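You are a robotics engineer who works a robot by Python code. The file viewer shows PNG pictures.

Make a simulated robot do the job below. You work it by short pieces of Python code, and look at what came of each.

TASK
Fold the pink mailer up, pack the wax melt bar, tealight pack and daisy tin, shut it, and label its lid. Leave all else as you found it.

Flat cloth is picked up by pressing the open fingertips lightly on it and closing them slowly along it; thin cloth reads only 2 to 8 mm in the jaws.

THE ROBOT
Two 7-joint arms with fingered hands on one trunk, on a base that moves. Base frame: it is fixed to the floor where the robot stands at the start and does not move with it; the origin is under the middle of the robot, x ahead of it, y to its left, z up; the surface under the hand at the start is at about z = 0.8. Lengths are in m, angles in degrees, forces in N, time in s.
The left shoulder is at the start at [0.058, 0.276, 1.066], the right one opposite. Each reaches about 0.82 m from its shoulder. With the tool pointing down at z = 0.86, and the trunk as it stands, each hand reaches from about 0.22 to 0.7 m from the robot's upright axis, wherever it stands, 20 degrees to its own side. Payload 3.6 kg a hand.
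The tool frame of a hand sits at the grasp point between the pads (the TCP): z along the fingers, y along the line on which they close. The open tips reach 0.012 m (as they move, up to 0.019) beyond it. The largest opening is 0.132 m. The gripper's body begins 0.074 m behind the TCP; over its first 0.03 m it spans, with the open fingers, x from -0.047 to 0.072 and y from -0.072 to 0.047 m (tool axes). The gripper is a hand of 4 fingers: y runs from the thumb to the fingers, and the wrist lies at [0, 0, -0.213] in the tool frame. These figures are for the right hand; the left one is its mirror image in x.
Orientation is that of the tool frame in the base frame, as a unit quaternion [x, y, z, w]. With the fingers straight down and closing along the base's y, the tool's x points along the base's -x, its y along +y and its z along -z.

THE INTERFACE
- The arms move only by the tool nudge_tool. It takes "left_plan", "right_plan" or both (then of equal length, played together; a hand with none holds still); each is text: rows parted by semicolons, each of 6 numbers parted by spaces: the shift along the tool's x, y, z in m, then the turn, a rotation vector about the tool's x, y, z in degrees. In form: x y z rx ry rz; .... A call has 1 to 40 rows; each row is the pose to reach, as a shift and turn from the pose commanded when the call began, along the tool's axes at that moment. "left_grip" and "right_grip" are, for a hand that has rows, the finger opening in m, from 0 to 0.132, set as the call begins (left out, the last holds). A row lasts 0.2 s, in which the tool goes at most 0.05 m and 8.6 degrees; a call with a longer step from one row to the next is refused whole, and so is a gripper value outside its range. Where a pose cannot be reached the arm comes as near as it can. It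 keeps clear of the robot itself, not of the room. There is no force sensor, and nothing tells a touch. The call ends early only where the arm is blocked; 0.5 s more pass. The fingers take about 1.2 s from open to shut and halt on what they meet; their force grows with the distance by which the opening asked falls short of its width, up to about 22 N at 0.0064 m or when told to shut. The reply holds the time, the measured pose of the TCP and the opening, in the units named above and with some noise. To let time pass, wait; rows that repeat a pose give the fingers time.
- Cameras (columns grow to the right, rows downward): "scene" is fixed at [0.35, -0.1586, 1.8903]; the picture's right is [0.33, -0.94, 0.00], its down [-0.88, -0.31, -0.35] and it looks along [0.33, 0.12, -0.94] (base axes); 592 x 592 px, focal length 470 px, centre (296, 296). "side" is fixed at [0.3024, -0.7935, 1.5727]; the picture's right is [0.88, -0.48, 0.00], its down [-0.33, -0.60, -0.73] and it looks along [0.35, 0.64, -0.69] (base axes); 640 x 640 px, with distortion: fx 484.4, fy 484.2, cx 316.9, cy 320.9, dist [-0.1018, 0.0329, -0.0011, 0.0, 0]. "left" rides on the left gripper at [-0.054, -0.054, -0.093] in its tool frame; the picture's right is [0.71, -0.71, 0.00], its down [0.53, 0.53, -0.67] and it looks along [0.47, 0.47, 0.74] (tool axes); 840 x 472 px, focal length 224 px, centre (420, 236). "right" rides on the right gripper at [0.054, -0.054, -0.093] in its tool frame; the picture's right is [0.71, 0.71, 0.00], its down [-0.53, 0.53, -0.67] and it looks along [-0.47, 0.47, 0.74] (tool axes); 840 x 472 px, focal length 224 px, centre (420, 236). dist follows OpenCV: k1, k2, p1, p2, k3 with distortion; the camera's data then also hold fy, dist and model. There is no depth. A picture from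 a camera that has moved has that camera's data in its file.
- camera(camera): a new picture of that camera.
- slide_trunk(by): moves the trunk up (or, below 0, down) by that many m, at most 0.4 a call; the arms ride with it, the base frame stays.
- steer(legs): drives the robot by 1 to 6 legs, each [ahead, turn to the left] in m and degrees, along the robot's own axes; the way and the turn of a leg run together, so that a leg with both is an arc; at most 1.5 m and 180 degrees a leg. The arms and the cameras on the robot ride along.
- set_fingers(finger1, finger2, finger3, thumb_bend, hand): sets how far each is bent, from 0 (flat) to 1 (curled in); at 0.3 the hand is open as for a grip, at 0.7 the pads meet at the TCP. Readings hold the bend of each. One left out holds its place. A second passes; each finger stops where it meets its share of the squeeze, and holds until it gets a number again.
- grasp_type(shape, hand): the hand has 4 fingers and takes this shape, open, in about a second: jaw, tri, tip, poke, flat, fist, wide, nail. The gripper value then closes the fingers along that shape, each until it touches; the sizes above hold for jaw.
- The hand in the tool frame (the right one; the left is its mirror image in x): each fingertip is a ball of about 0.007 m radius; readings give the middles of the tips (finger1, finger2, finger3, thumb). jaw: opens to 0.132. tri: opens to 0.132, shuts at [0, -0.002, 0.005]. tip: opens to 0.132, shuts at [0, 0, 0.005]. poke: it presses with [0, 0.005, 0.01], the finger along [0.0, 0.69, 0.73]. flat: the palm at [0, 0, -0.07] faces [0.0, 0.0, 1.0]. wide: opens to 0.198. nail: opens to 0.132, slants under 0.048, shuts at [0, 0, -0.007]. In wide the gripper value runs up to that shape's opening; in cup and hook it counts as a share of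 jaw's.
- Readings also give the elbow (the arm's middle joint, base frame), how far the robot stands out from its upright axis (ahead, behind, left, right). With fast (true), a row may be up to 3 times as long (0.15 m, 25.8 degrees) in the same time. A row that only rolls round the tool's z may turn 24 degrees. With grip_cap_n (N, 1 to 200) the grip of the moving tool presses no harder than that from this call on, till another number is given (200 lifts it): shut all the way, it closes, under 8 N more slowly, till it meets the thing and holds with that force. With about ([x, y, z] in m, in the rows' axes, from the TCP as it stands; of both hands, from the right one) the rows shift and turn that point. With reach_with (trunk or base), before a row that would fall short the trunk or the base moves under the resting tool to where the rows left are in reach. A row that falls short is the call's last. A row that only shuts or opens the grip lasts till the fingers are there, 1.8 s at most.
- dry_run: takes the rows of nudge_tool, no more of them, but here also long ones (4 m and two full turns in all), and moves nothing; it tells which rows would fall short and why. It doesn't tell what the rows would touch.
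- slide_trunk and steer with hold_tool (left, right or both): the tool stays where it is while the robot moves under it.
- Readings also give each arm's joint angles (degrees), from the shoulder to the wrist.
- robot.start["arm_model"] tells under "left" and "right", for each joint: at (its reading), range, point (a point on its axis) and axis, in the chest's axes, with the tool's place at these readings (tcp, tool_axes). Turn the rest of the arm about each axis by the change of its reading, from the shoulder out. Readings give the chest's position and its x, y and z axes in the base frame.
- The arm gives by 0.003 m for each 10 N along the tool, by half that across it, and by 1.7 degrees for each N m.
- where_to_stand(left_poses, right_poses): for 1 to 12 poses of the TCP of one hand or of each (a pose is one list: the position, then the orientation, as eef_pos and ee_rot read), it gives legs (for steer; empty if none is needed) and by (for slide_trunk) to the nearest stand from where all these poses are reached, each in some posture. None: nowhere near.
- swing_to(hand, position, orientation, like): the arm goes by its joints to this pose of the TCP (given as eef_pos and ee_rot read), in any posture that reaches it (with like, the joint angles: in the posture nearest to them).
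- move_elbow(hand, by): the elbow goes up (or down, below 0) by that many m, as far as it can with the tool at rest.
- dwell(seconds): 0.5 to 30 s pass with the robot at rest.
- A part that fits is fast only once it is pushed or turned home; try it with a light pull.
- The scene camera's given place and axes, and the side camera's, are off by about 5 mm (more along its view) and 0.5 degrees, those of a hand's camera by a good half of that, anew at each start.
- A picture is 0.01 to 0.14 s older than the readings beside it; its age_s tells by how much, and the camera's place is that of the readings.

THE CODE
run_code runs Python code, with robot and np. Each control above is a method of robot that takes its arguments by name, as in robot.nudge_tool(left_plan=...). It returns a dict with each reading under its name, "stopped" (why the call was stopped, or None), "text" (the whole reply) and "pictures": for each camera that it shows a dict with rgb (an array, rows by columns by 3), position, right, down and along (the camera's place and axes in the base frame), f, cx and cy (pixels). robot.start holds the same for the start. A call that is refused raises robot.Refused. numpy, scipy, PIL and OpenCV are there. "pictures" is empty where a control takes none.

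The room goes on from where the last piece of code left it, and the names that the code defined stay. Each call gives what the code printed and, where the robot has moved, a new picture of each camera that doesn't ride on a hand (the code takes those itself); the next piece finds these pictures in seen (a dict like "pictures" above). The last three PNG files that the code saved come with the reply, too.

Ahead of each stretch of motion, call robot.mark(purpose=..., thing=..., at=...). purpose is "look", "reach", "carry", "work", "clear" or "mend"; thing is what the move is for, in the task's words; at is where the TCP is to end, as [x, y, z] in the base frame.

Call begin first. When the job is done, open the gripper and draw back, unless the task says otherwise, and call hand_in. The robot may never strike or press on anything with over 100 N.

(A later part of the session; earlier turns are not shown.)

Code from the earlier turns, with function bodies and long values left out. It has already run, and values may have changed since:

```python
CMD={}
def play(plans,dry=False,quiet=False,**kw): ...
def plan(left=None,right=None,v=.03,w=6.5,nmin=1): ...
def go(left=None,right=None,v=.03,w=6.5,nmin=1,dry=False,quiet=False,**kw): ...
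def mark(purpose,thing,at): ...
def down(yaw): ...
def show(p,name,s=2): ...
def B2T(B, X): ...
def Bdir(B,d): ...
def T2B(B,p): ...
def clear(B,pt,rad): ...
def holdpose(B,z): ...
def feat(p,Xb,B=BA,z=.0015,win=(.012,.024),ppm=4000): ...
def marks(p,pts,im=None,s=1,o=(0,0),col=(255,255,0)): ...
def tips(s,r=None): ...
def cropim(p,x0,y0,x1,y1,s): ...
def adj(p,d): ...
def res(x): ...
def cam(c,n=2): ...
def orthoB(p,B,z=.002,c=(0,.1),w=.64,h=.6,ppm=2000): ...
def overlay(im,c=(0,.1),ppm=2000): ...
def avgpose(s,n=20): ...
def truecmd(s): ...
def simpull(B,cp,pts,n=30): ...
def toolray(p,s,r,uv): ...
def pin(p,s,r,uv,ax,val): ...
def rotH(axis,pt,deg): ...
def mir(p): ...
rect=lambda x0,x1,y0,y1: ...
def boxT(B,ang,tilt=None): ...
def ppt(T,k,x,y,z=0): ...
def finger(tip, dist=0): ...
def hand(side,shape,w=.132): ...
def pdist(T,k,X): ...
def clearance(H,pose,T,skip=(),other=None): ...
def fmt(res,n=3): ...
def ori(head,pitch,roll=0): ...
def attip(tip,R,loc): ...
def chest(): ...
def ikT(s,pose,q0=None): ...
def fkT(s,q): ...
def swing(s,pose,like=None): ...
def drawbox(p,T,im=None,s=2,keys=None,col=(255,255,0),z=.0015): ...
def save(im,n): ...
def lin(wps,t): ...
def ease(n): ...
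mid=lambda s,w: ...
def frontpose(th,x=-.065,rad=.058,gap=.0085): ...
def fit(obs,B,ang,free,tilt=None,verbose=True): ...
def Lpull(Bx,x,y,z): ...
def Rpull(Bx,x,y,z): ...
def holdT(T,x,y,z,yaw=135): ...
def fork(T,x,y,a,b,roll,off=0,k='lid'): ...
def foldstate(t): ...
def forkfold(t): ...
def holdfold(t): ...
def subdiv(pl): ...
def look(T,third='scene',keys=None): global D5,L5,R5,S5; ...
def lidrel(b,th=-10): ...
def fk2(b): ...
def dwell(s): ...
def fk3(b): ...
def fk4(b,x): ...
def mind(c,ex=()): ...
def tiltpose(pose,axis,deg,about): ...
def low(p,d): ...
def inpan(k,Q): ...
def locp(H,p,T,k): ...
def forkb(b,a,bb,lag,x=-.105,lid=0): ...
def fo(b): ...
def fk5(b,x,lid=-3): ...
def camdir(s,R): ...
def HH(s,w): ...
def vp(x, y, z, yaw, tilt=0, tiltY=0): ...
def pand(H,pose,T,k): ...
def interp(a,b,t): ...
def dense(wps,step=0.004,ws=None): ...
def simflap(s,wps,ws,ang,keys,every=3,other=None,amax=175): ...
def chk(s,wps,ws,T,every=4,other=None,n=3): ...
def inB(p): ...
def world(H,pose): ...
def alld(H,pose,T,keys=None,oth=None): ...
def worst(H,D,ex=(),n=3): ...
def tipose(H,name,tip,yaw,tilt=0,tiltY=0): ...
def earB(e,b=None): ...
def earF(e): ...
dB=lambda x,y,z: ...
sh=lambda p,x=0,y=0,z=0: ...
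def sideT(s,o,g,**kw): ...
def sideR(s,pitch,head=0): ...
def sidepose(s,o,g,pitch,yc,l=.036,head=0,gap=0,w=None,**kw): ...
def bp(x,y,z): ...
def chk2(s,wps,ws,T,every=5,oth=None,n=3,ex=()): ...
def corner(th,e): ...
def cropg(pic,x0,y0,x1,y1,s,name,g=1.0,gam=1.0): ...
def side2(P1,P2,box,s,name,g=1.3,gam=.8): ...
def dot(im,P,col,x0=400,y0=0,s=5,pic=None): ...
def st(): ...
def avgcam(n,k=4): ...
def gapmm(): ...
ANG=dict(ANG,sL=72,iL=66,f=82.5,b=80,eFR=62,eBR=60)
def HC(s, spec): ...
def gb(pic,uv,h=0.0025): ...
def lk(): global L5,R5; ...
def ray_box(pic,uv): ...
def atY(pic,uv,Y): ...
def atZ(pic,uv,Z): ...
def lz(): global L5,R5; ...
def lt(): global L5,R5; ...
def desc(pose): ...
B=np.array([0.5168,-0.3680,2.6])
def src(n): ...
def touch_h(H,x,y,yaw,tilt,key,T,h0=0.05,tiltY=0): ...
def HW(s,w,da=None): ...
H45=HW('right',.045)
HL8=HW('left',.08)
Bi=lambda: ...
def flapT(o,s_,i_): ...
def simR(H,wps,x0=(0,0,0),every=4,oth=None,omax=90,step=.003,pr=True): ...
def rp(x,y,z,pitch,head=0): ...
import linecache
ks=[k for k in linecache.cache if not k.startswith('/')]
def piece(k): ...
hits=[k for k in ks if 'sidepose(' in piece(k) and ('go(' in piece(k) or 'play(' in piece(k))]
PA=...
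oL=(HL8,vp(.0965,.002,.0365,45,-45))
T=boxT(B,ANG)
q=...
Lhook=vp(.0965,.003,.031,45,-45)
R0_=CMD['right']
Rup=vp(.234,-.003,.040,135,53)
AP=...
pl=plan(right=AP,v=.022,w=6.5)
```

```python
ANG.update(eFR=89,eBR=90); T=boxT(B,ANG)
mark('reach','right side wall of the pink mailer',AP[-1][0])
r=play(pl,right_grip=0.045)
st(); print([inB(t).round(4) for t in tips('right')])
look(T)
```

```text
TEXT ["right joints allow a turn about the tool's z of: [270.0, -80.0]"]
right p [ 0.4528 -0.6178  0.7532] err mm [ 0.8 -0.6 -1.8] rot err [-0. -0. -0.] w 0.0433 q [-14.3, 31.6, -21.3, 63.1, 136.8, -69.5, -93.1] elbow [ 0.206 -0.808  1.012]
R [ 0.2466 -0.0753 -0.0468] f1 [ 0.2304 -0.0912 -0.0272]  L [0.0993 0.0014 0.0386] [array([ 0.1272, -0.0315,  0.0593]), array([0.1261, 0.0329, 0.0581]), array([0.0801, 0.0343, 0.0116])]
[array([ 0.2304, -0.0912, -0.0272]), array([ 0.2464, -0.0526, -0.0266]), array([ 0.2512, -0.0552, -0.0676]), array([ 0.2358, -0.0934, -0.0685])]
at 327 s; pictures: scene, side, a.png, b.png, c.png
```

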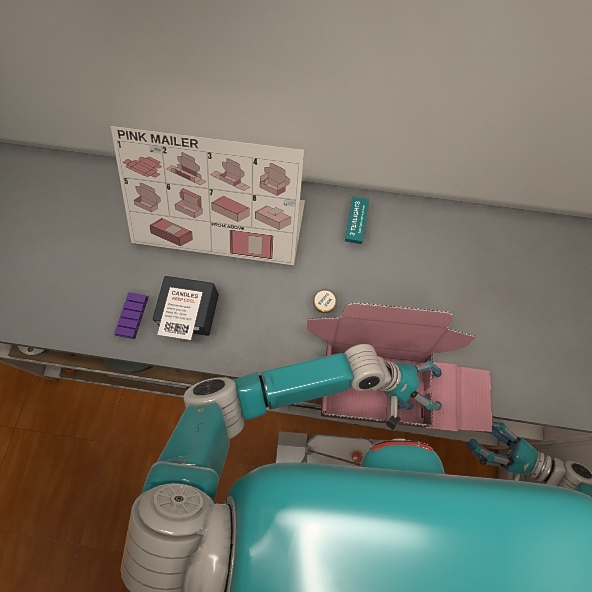

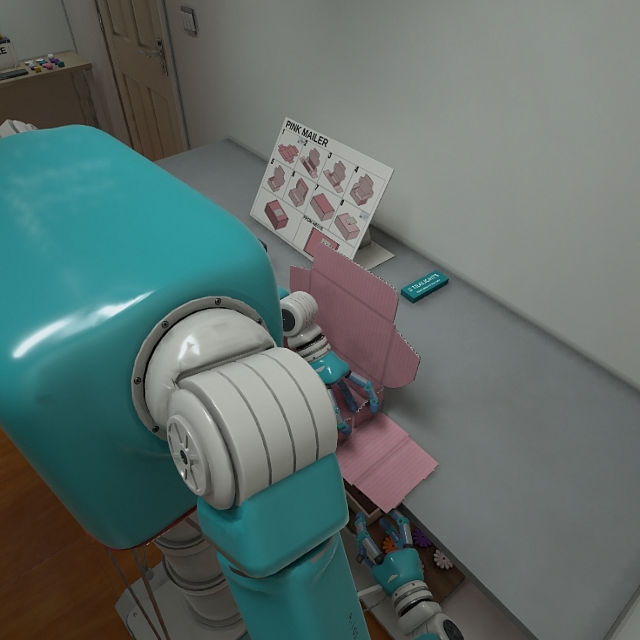

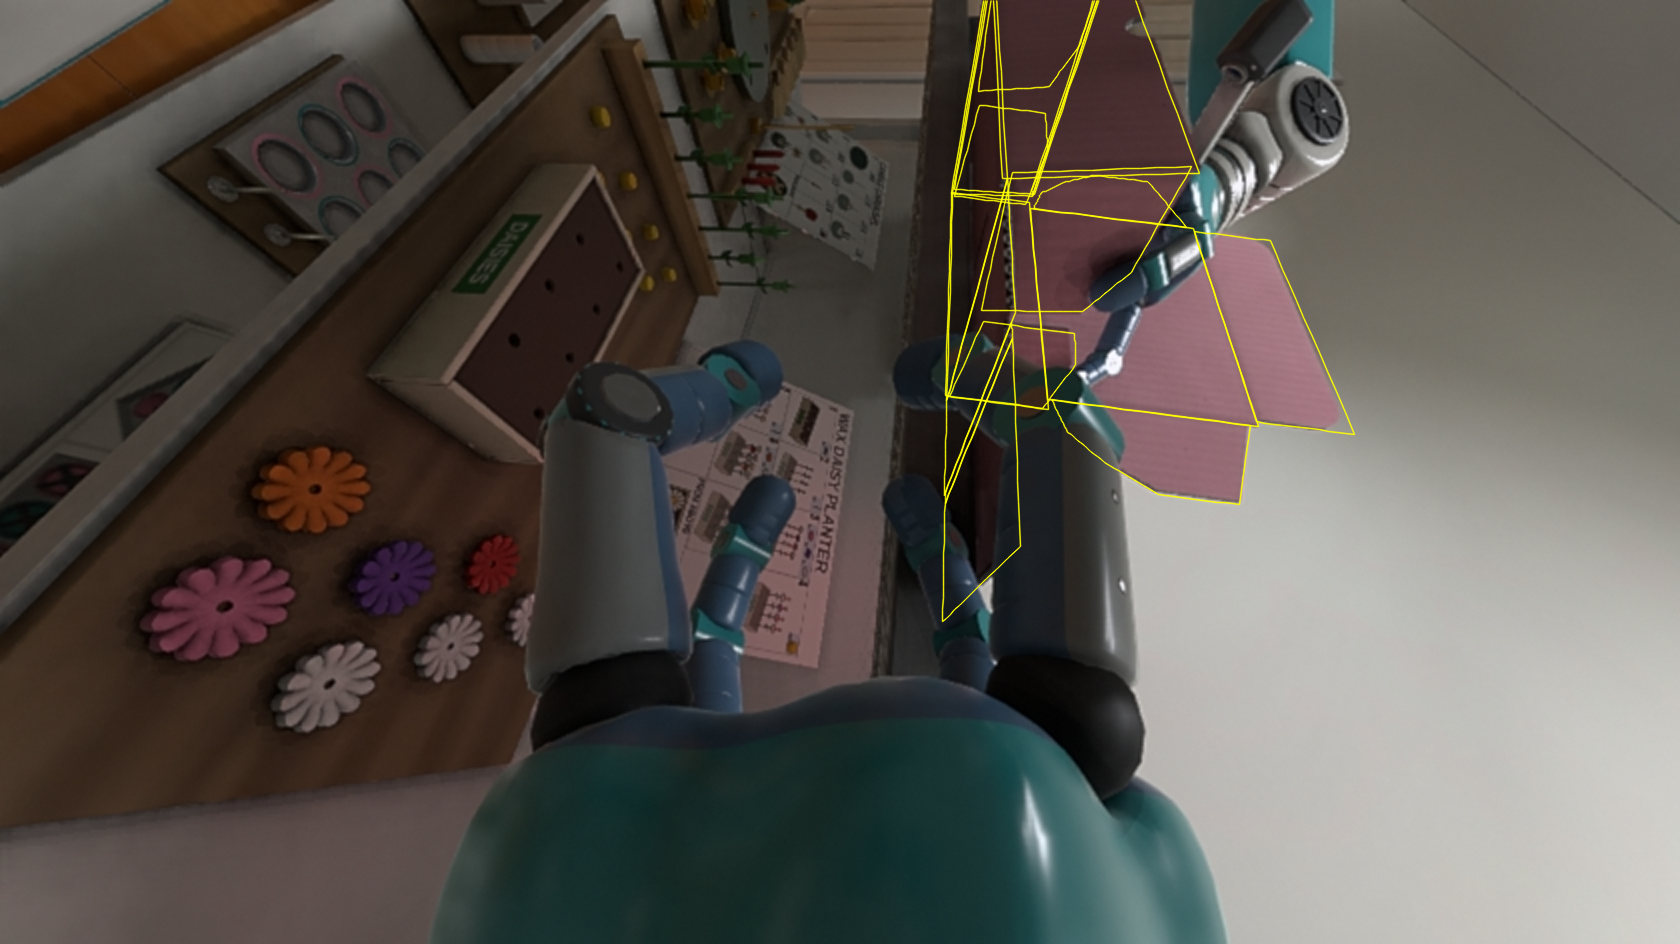

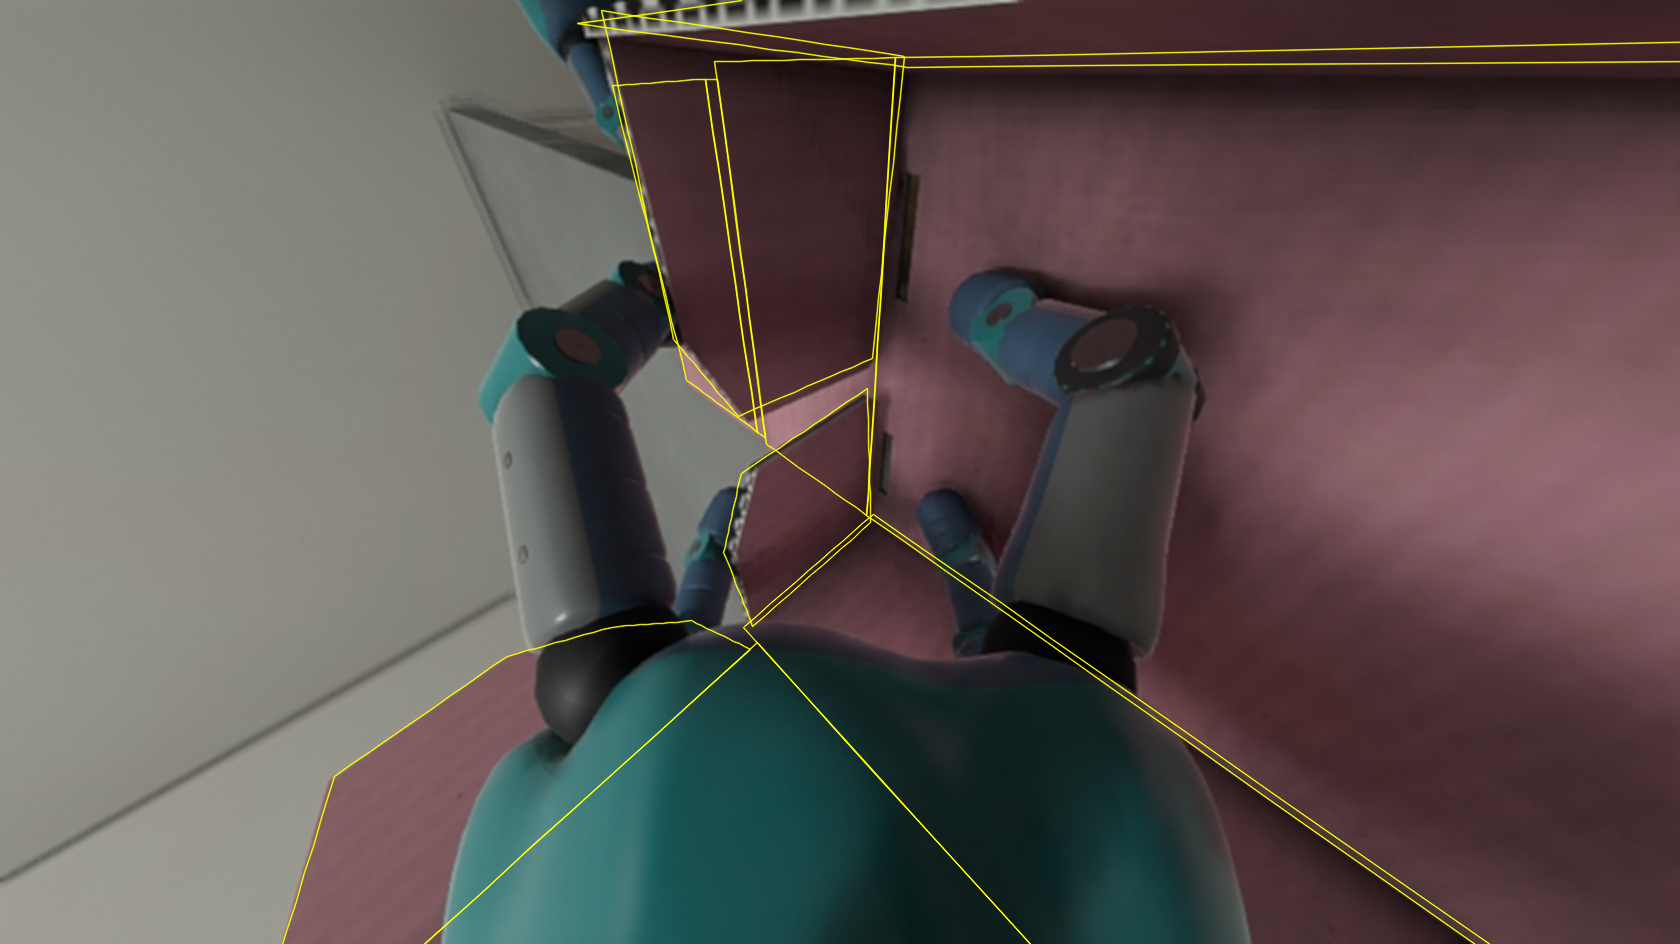

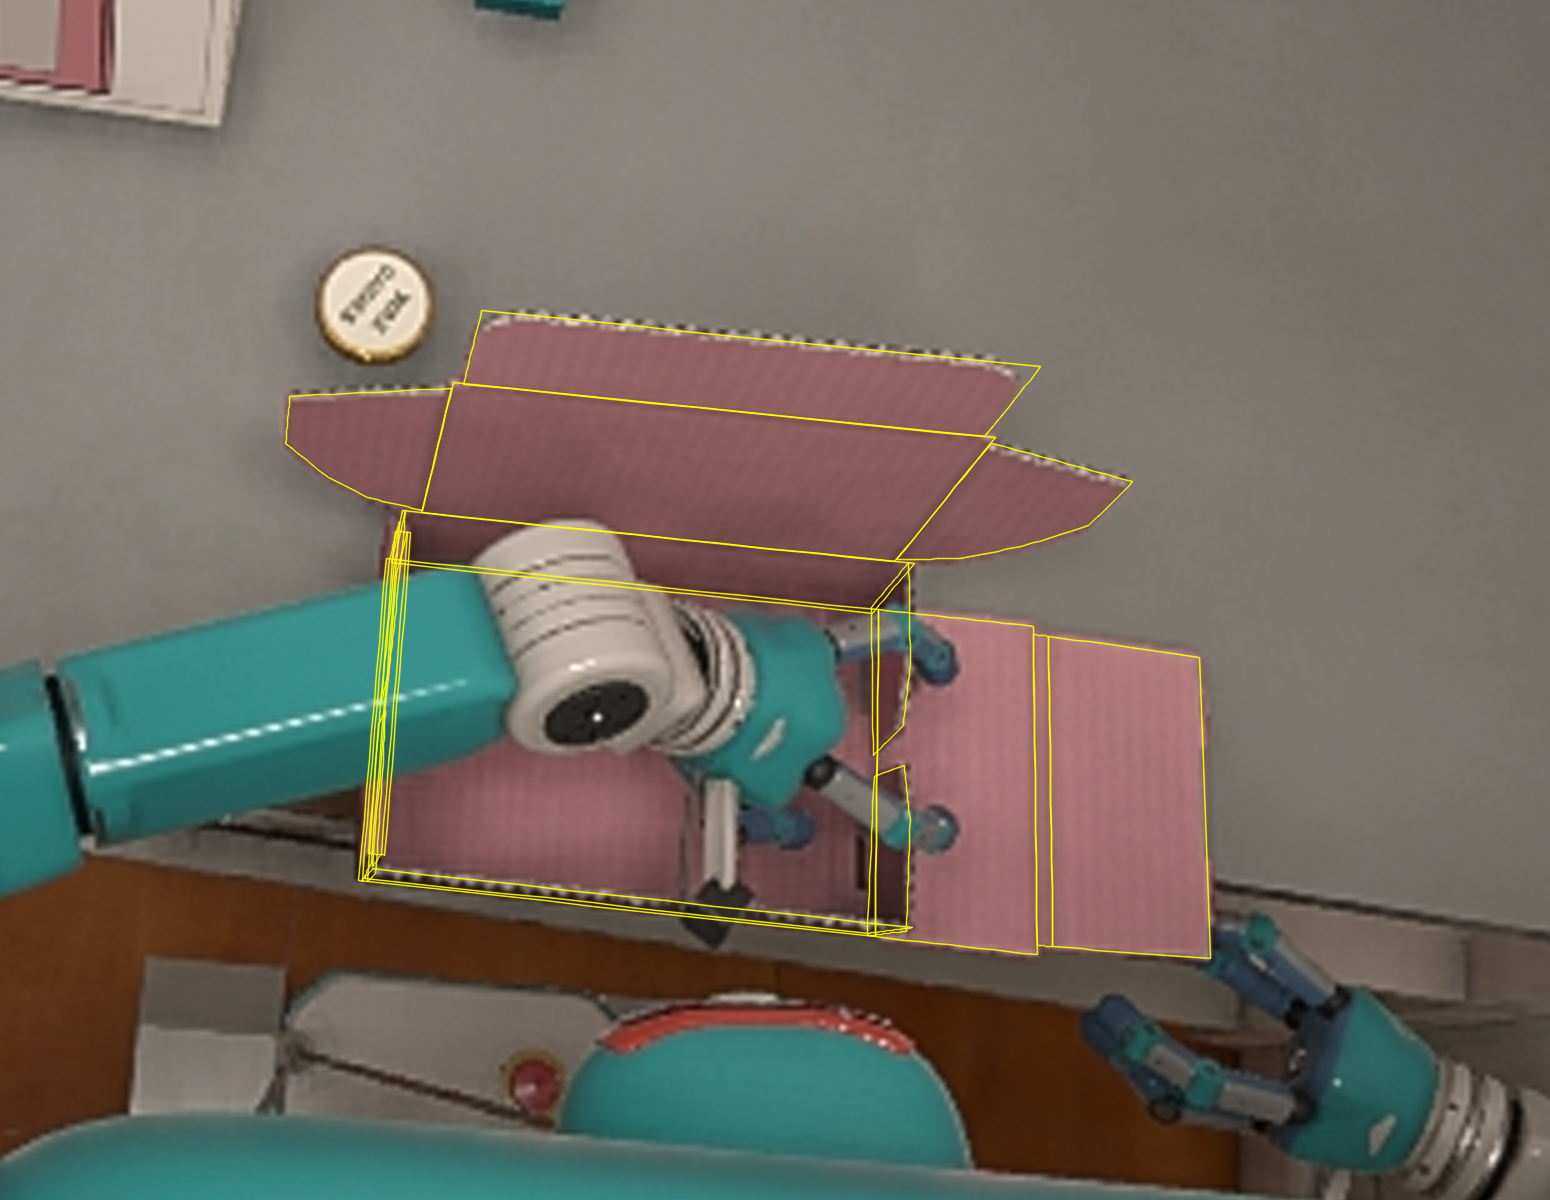

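```python
PA=[rp(.245,-.075,-.010,8,-22),rp(.235,-.075,.026,8,-19),rp(.215,-.072,.047,8,-7),rp(.196,-.055,.055,8,3),rp(.176,-.018,.061,8,2),rp(.157,.004,.065,8,0)]
o=simR(H45,[CMD['right']]+PA,oth=oL,every=8)
x=o[-1][1]
mark('work','right side wall of the pink mailer',PA[-1][0])
r=go(right=PA,v=.016,w=5)
st()
T=boxT(B,dict(ANG,oR=x[0],sR=x[1],iR=x[2]))
look(T)
```

```text
0.08 [ 0.246 -0.076 -0.042] [0. 0. 0.]  | [(9, 'f2m', 'table'), (111, 'f1tip', 'base')]  L:(31, 'oR')
0.75 [ 0.245 -0.075 -0.019] [5. 3. 3.] f2m@iR(72,-50) | [(11, 'f3m', 'table'), (108, 'f1tip', 'base')]  L:(31, 'oR')
1.00 [ 0.245 -0.075 -0.01 ] [7. 4. 4.] f2m@iR(72,-50) | [(10, 'f3m', 'table'), (108, 'f1tip', 'base')]  L:(31, 'oR')
1.38 [ 0.241 -0.075  0.004] [11.  6.  5.] f2m@iR(70,-50) | [(10, 'f3m', 'table'), (107, 'f1tip', 'base')]  L:(31, 'oR')
2.00 [ 0.235 -0.075  0.026] [17.  9.  8.] f2m@iR(65,-49) | [(9, 'f3p', 'table'), (99, 'f2tip', 'other')]  L:(31, 'oR')
2.80 [ 0.219 -0.073  0.043] [27. 12. 11.] f2tip@iR(38,-51) | [(6, 'f3p', 'table'), (79, 'f2tip', 'other')]  L:(31, 'oR')
3.00 [ 0.215 -0.072  0.047] [30. 13. 11.] f2tip@iR(37,-50) | [(8, 'f3p', 'table'), (75, 'f2tip', 'other')]  L:(31, 'oR')
3.67 [ 0.202 -0.061  0.052] [38. 15. 12.] f2tip@iR(27,-40) | [(12, 'f3p', 'table'), (59, 'f2tip', 'other')]  L:(30, 'oR')
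4.00 [ 0.196 -0.055  0.055] [43. 15. 12.] f2tip@iR(23,-35) | [(15, 'f3p', 'table'), (52, 'f2tip', 'other')]  L:(26, 'oR')
4.33 [ 0.189 -0.043  0.057] [47. 15. 11.] f2tip@iR(20,-22) | [(17, 'f3p', 'table'), (47, 'f2tip', 'other')]  L:(23, 'oR')
4.87 [ 0.179 -0.023  0.06 ] [54. 16. 11.] f2tip@iR(16,-2) | [(20, 'f3p', 'table'), (40, 'f1tip', 'other')]  L:(17, 'oR')
5.00 [ 0.176 -0.018  0.061] [56. 15. 11.] f2tip@iR(15,3) | [(21, 'f3p', 'table'), (37, 'f1tip', 'other')]  L:(15, 'oR')
5.60 [ 0.165 -0.005  0.063] [64. 16. 10.] f1tip@iR(11,-26) f2tip@iR(11,16) | [(23, 'f3p', 'table'), (28, 'f1tip', 'other')]  L:(8, 'oR')
6.00 [0.157 0.004 0.065] [69. 16.  9.] f1tip@iR(9,-17) f2tip@iR(9,25) | [(21, 'f3tip', 'other'), (25, 'f3p', 'table')]  L:(3, 'oR')
TEXT ["right joints allow a turn about the tool's z of: [260.0, -110.0]"]
right p [ 0.528  -0.5269  0.8638] err mm [ 0.1 -2.3 -1.2] rot err [0.3 0.1 0.2] w 0.0447 q [2.8, 38.9, -31.8, 82.2, 128.9, -66.5, -67.1] elbow [ 0.3   -0.83   1.031]
R [0.1593 0.004  0.0638] f1 [ 0.1517 -0.0156  0.083 ]  L [0.0962 0.0023 0.0332] [array([ 0.1216, -0.0303,  0.0526]), array([0.1192, 0.0306, 0.0507]), array([0.0792, 0.0313, 0.009 ])]
at 330 s; pictures: scene, side, a.png, b.png, c.png
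```

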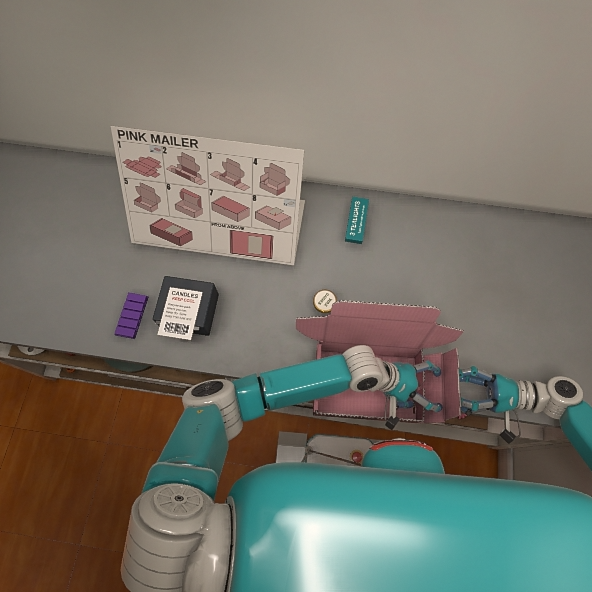

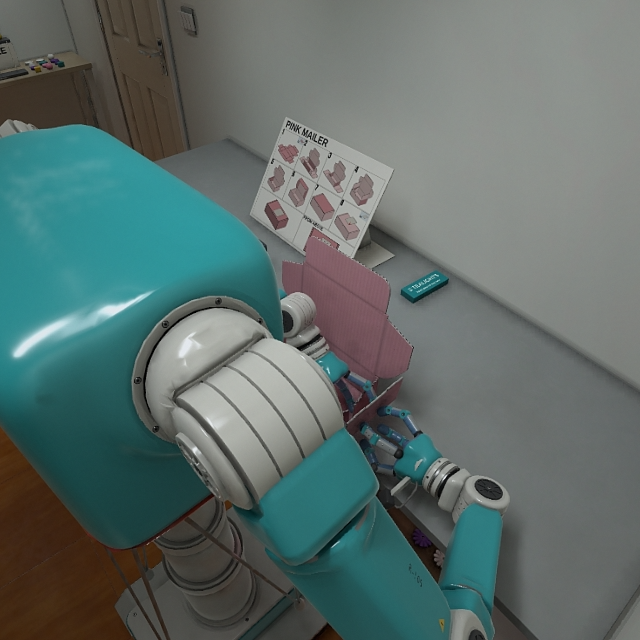

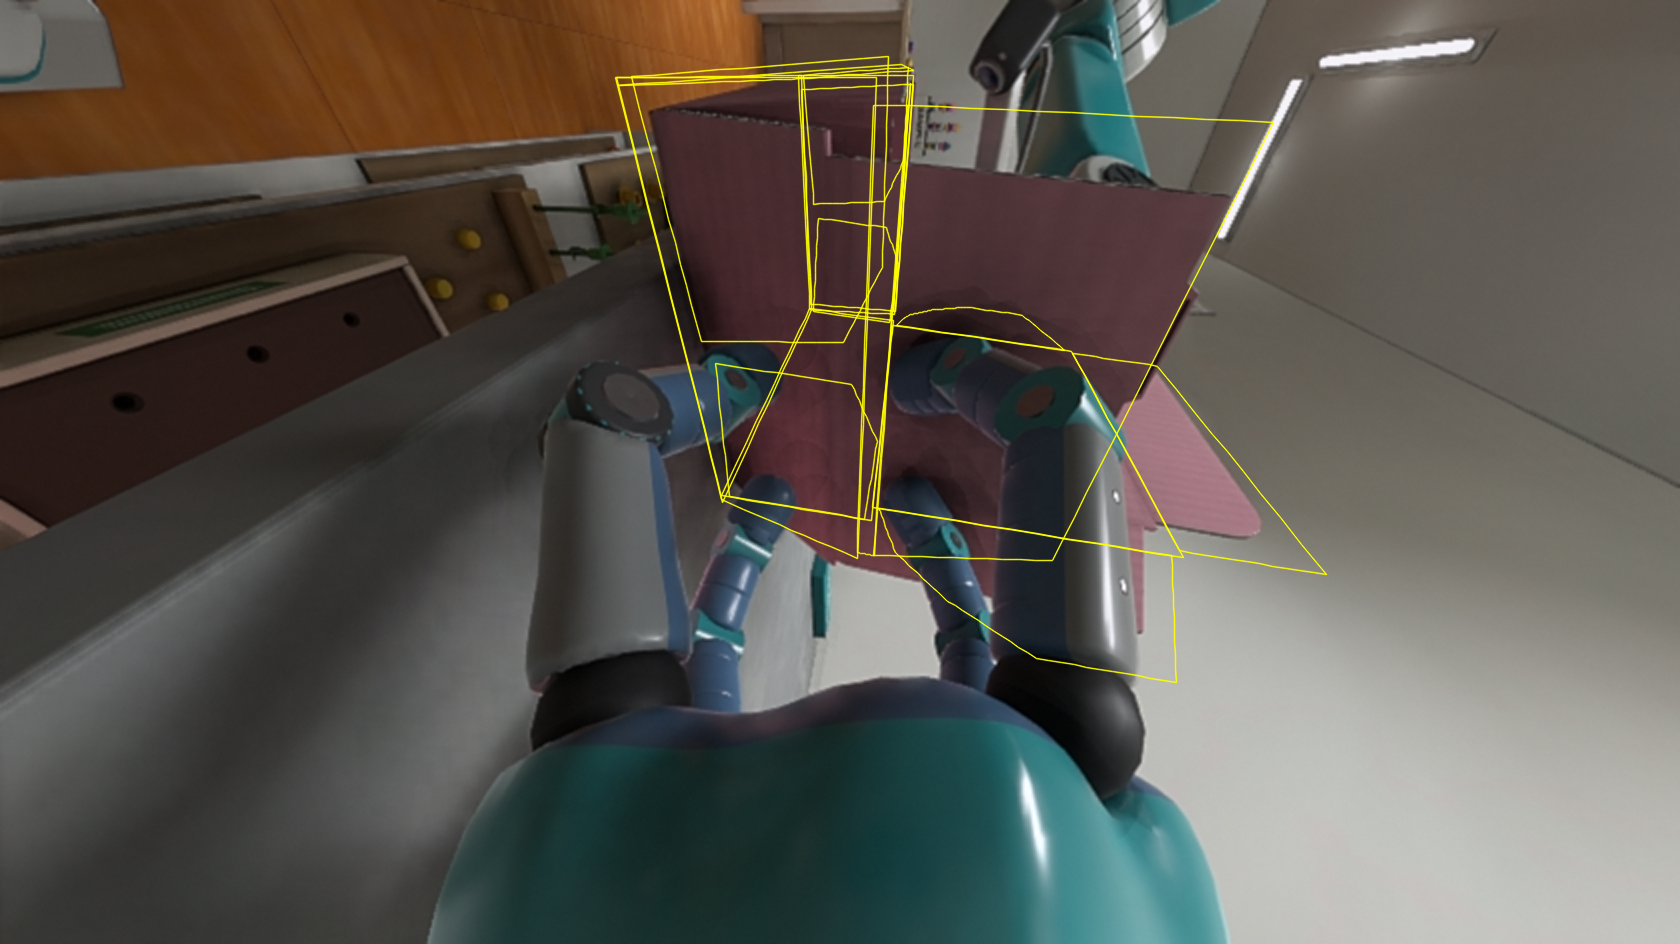

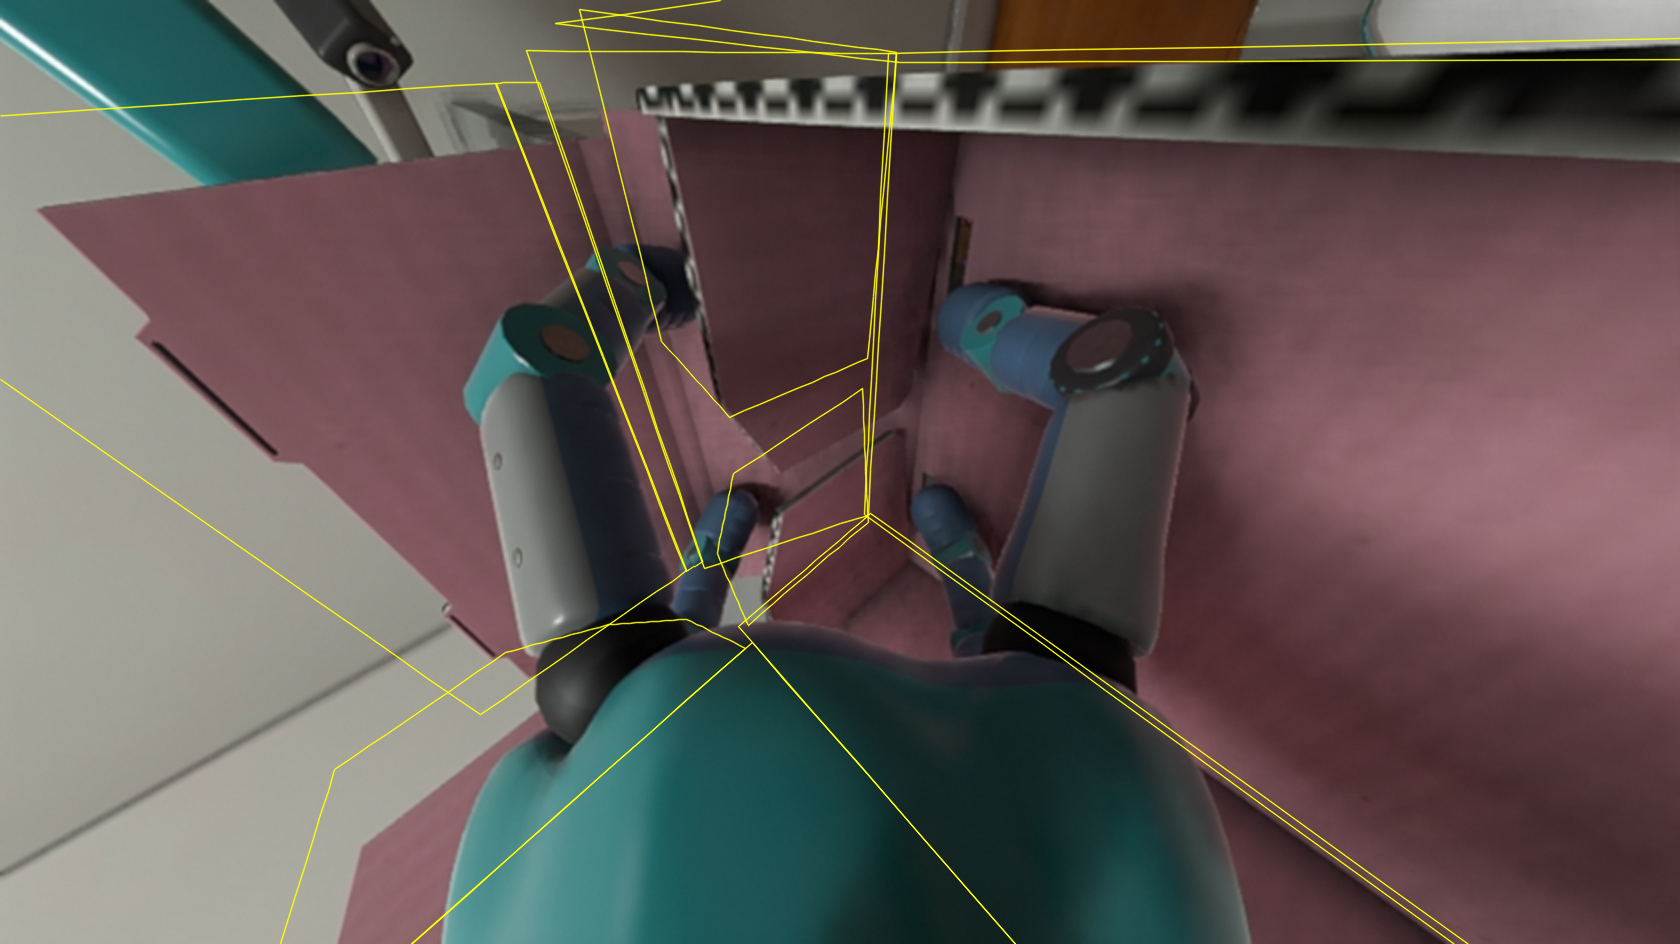

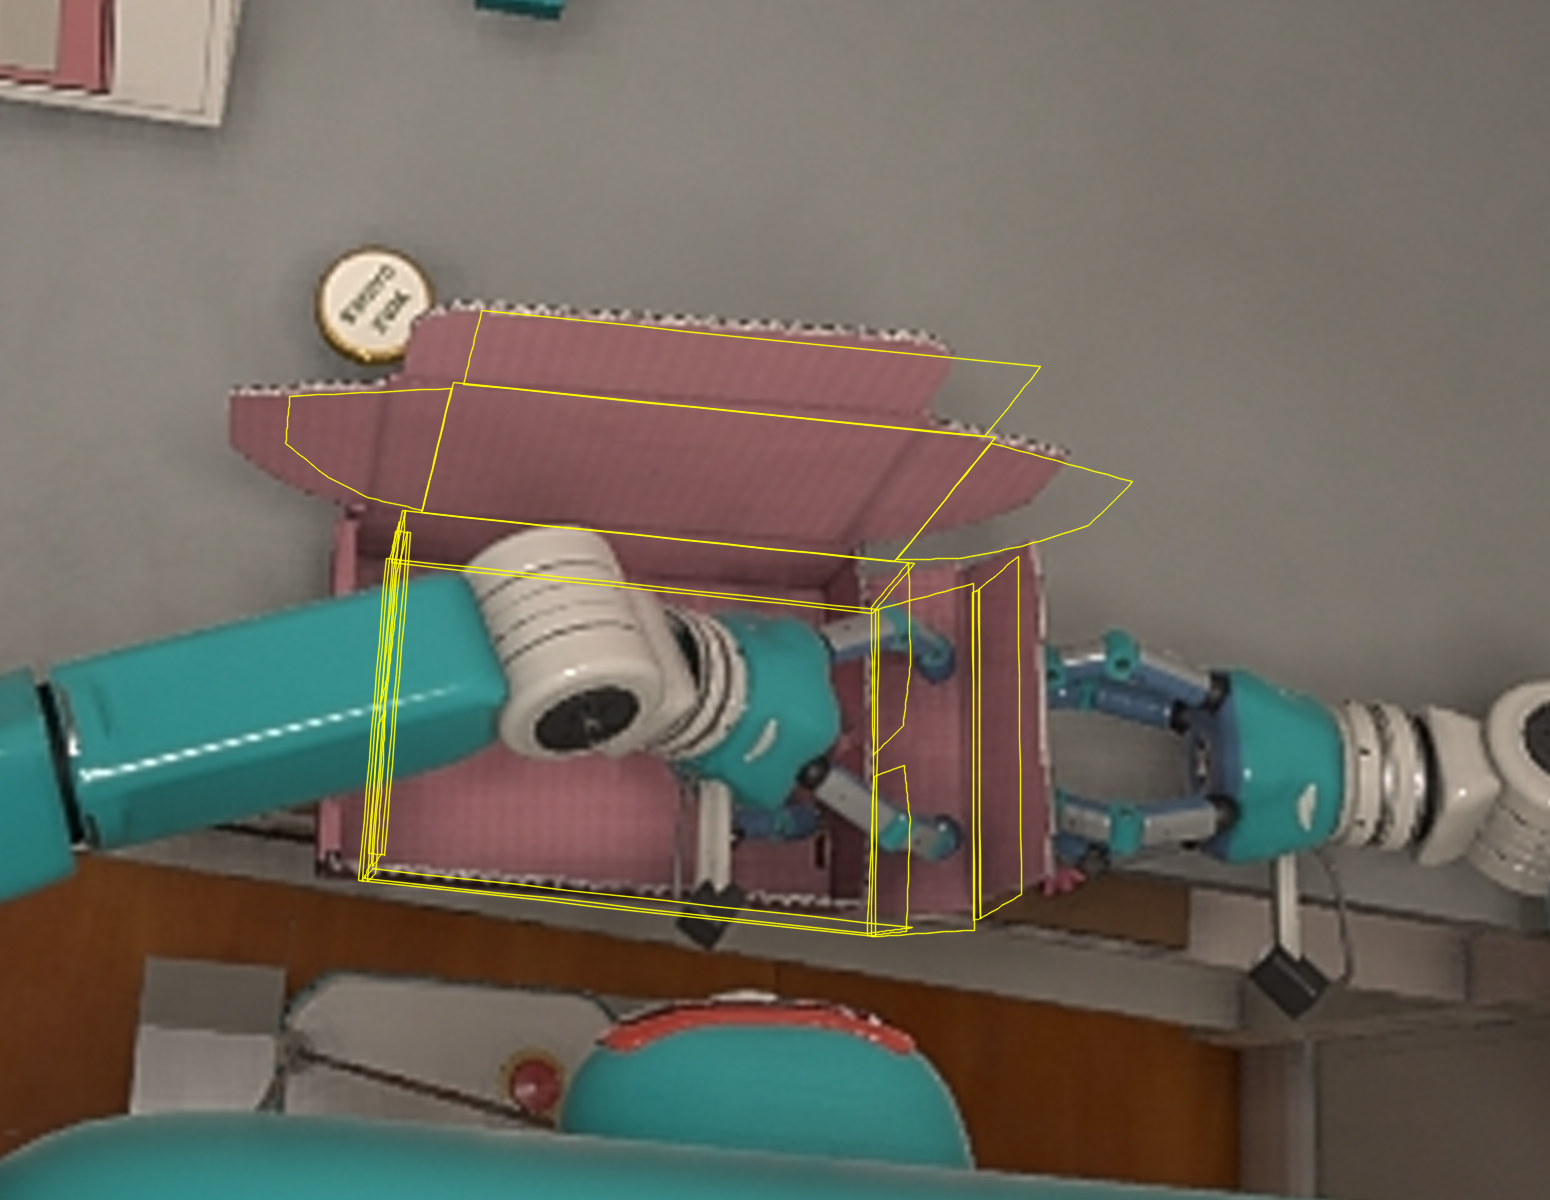

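```python
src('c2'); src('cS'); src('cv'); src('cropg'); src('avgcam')
r=dwell(0.5); st(); print(r['left_gripper_opening'] if 'left_gripper_opening' in r else [k for k in r.keys()])
La=avgcam('left',3); Ra=avgcam('right',3); Sa=avgcam('scene',4)
cropg(La,260,20,540,330,5,'a.png',1.3,.8)
cropg(Ra,300,20,640,300,4,'b.png',1.3,.8)
cropg(Sa,290,290,480,440,8,'c.png',1.1,.9)
```

```text
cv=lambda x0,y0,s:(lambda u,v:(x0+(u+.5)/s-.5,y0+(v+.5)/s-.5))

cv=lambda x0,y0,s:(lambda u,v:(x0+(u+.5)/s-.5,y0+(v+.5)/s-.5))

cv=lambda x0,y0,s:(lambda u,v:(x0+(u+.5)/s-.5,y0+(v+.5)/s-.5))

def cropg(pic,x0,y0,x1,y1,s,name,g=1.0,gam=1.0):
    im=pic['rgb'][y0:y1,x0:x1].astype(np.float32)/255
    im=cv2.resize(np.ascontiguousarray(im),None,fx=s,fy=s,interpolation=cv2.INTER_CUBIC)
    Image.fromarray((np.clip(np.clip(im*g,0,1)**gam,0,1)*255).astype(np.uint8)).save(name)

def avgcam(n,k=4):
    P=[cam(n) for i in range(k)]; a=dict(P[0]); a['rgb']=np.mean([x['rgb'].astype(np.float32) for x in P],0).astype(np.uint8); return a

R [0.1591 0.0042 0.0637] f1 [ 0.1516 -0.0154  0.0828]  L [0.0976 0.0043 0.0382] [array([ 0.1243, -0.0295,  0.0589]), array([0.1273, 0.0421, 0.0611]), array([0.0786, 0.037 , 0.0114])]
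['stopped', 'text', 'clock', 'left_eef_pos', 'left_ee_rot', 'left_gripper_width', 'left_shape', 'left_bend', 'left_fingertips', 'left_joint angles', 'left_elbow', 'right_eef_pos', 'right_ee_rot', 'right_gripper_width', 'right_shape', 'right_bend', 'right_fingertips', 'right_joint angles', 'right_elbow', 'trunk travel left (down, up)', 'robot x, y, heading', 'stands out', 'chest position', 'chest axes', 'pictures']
at 331 s; pictures: scene, side, a.png, b.png, c.png
```

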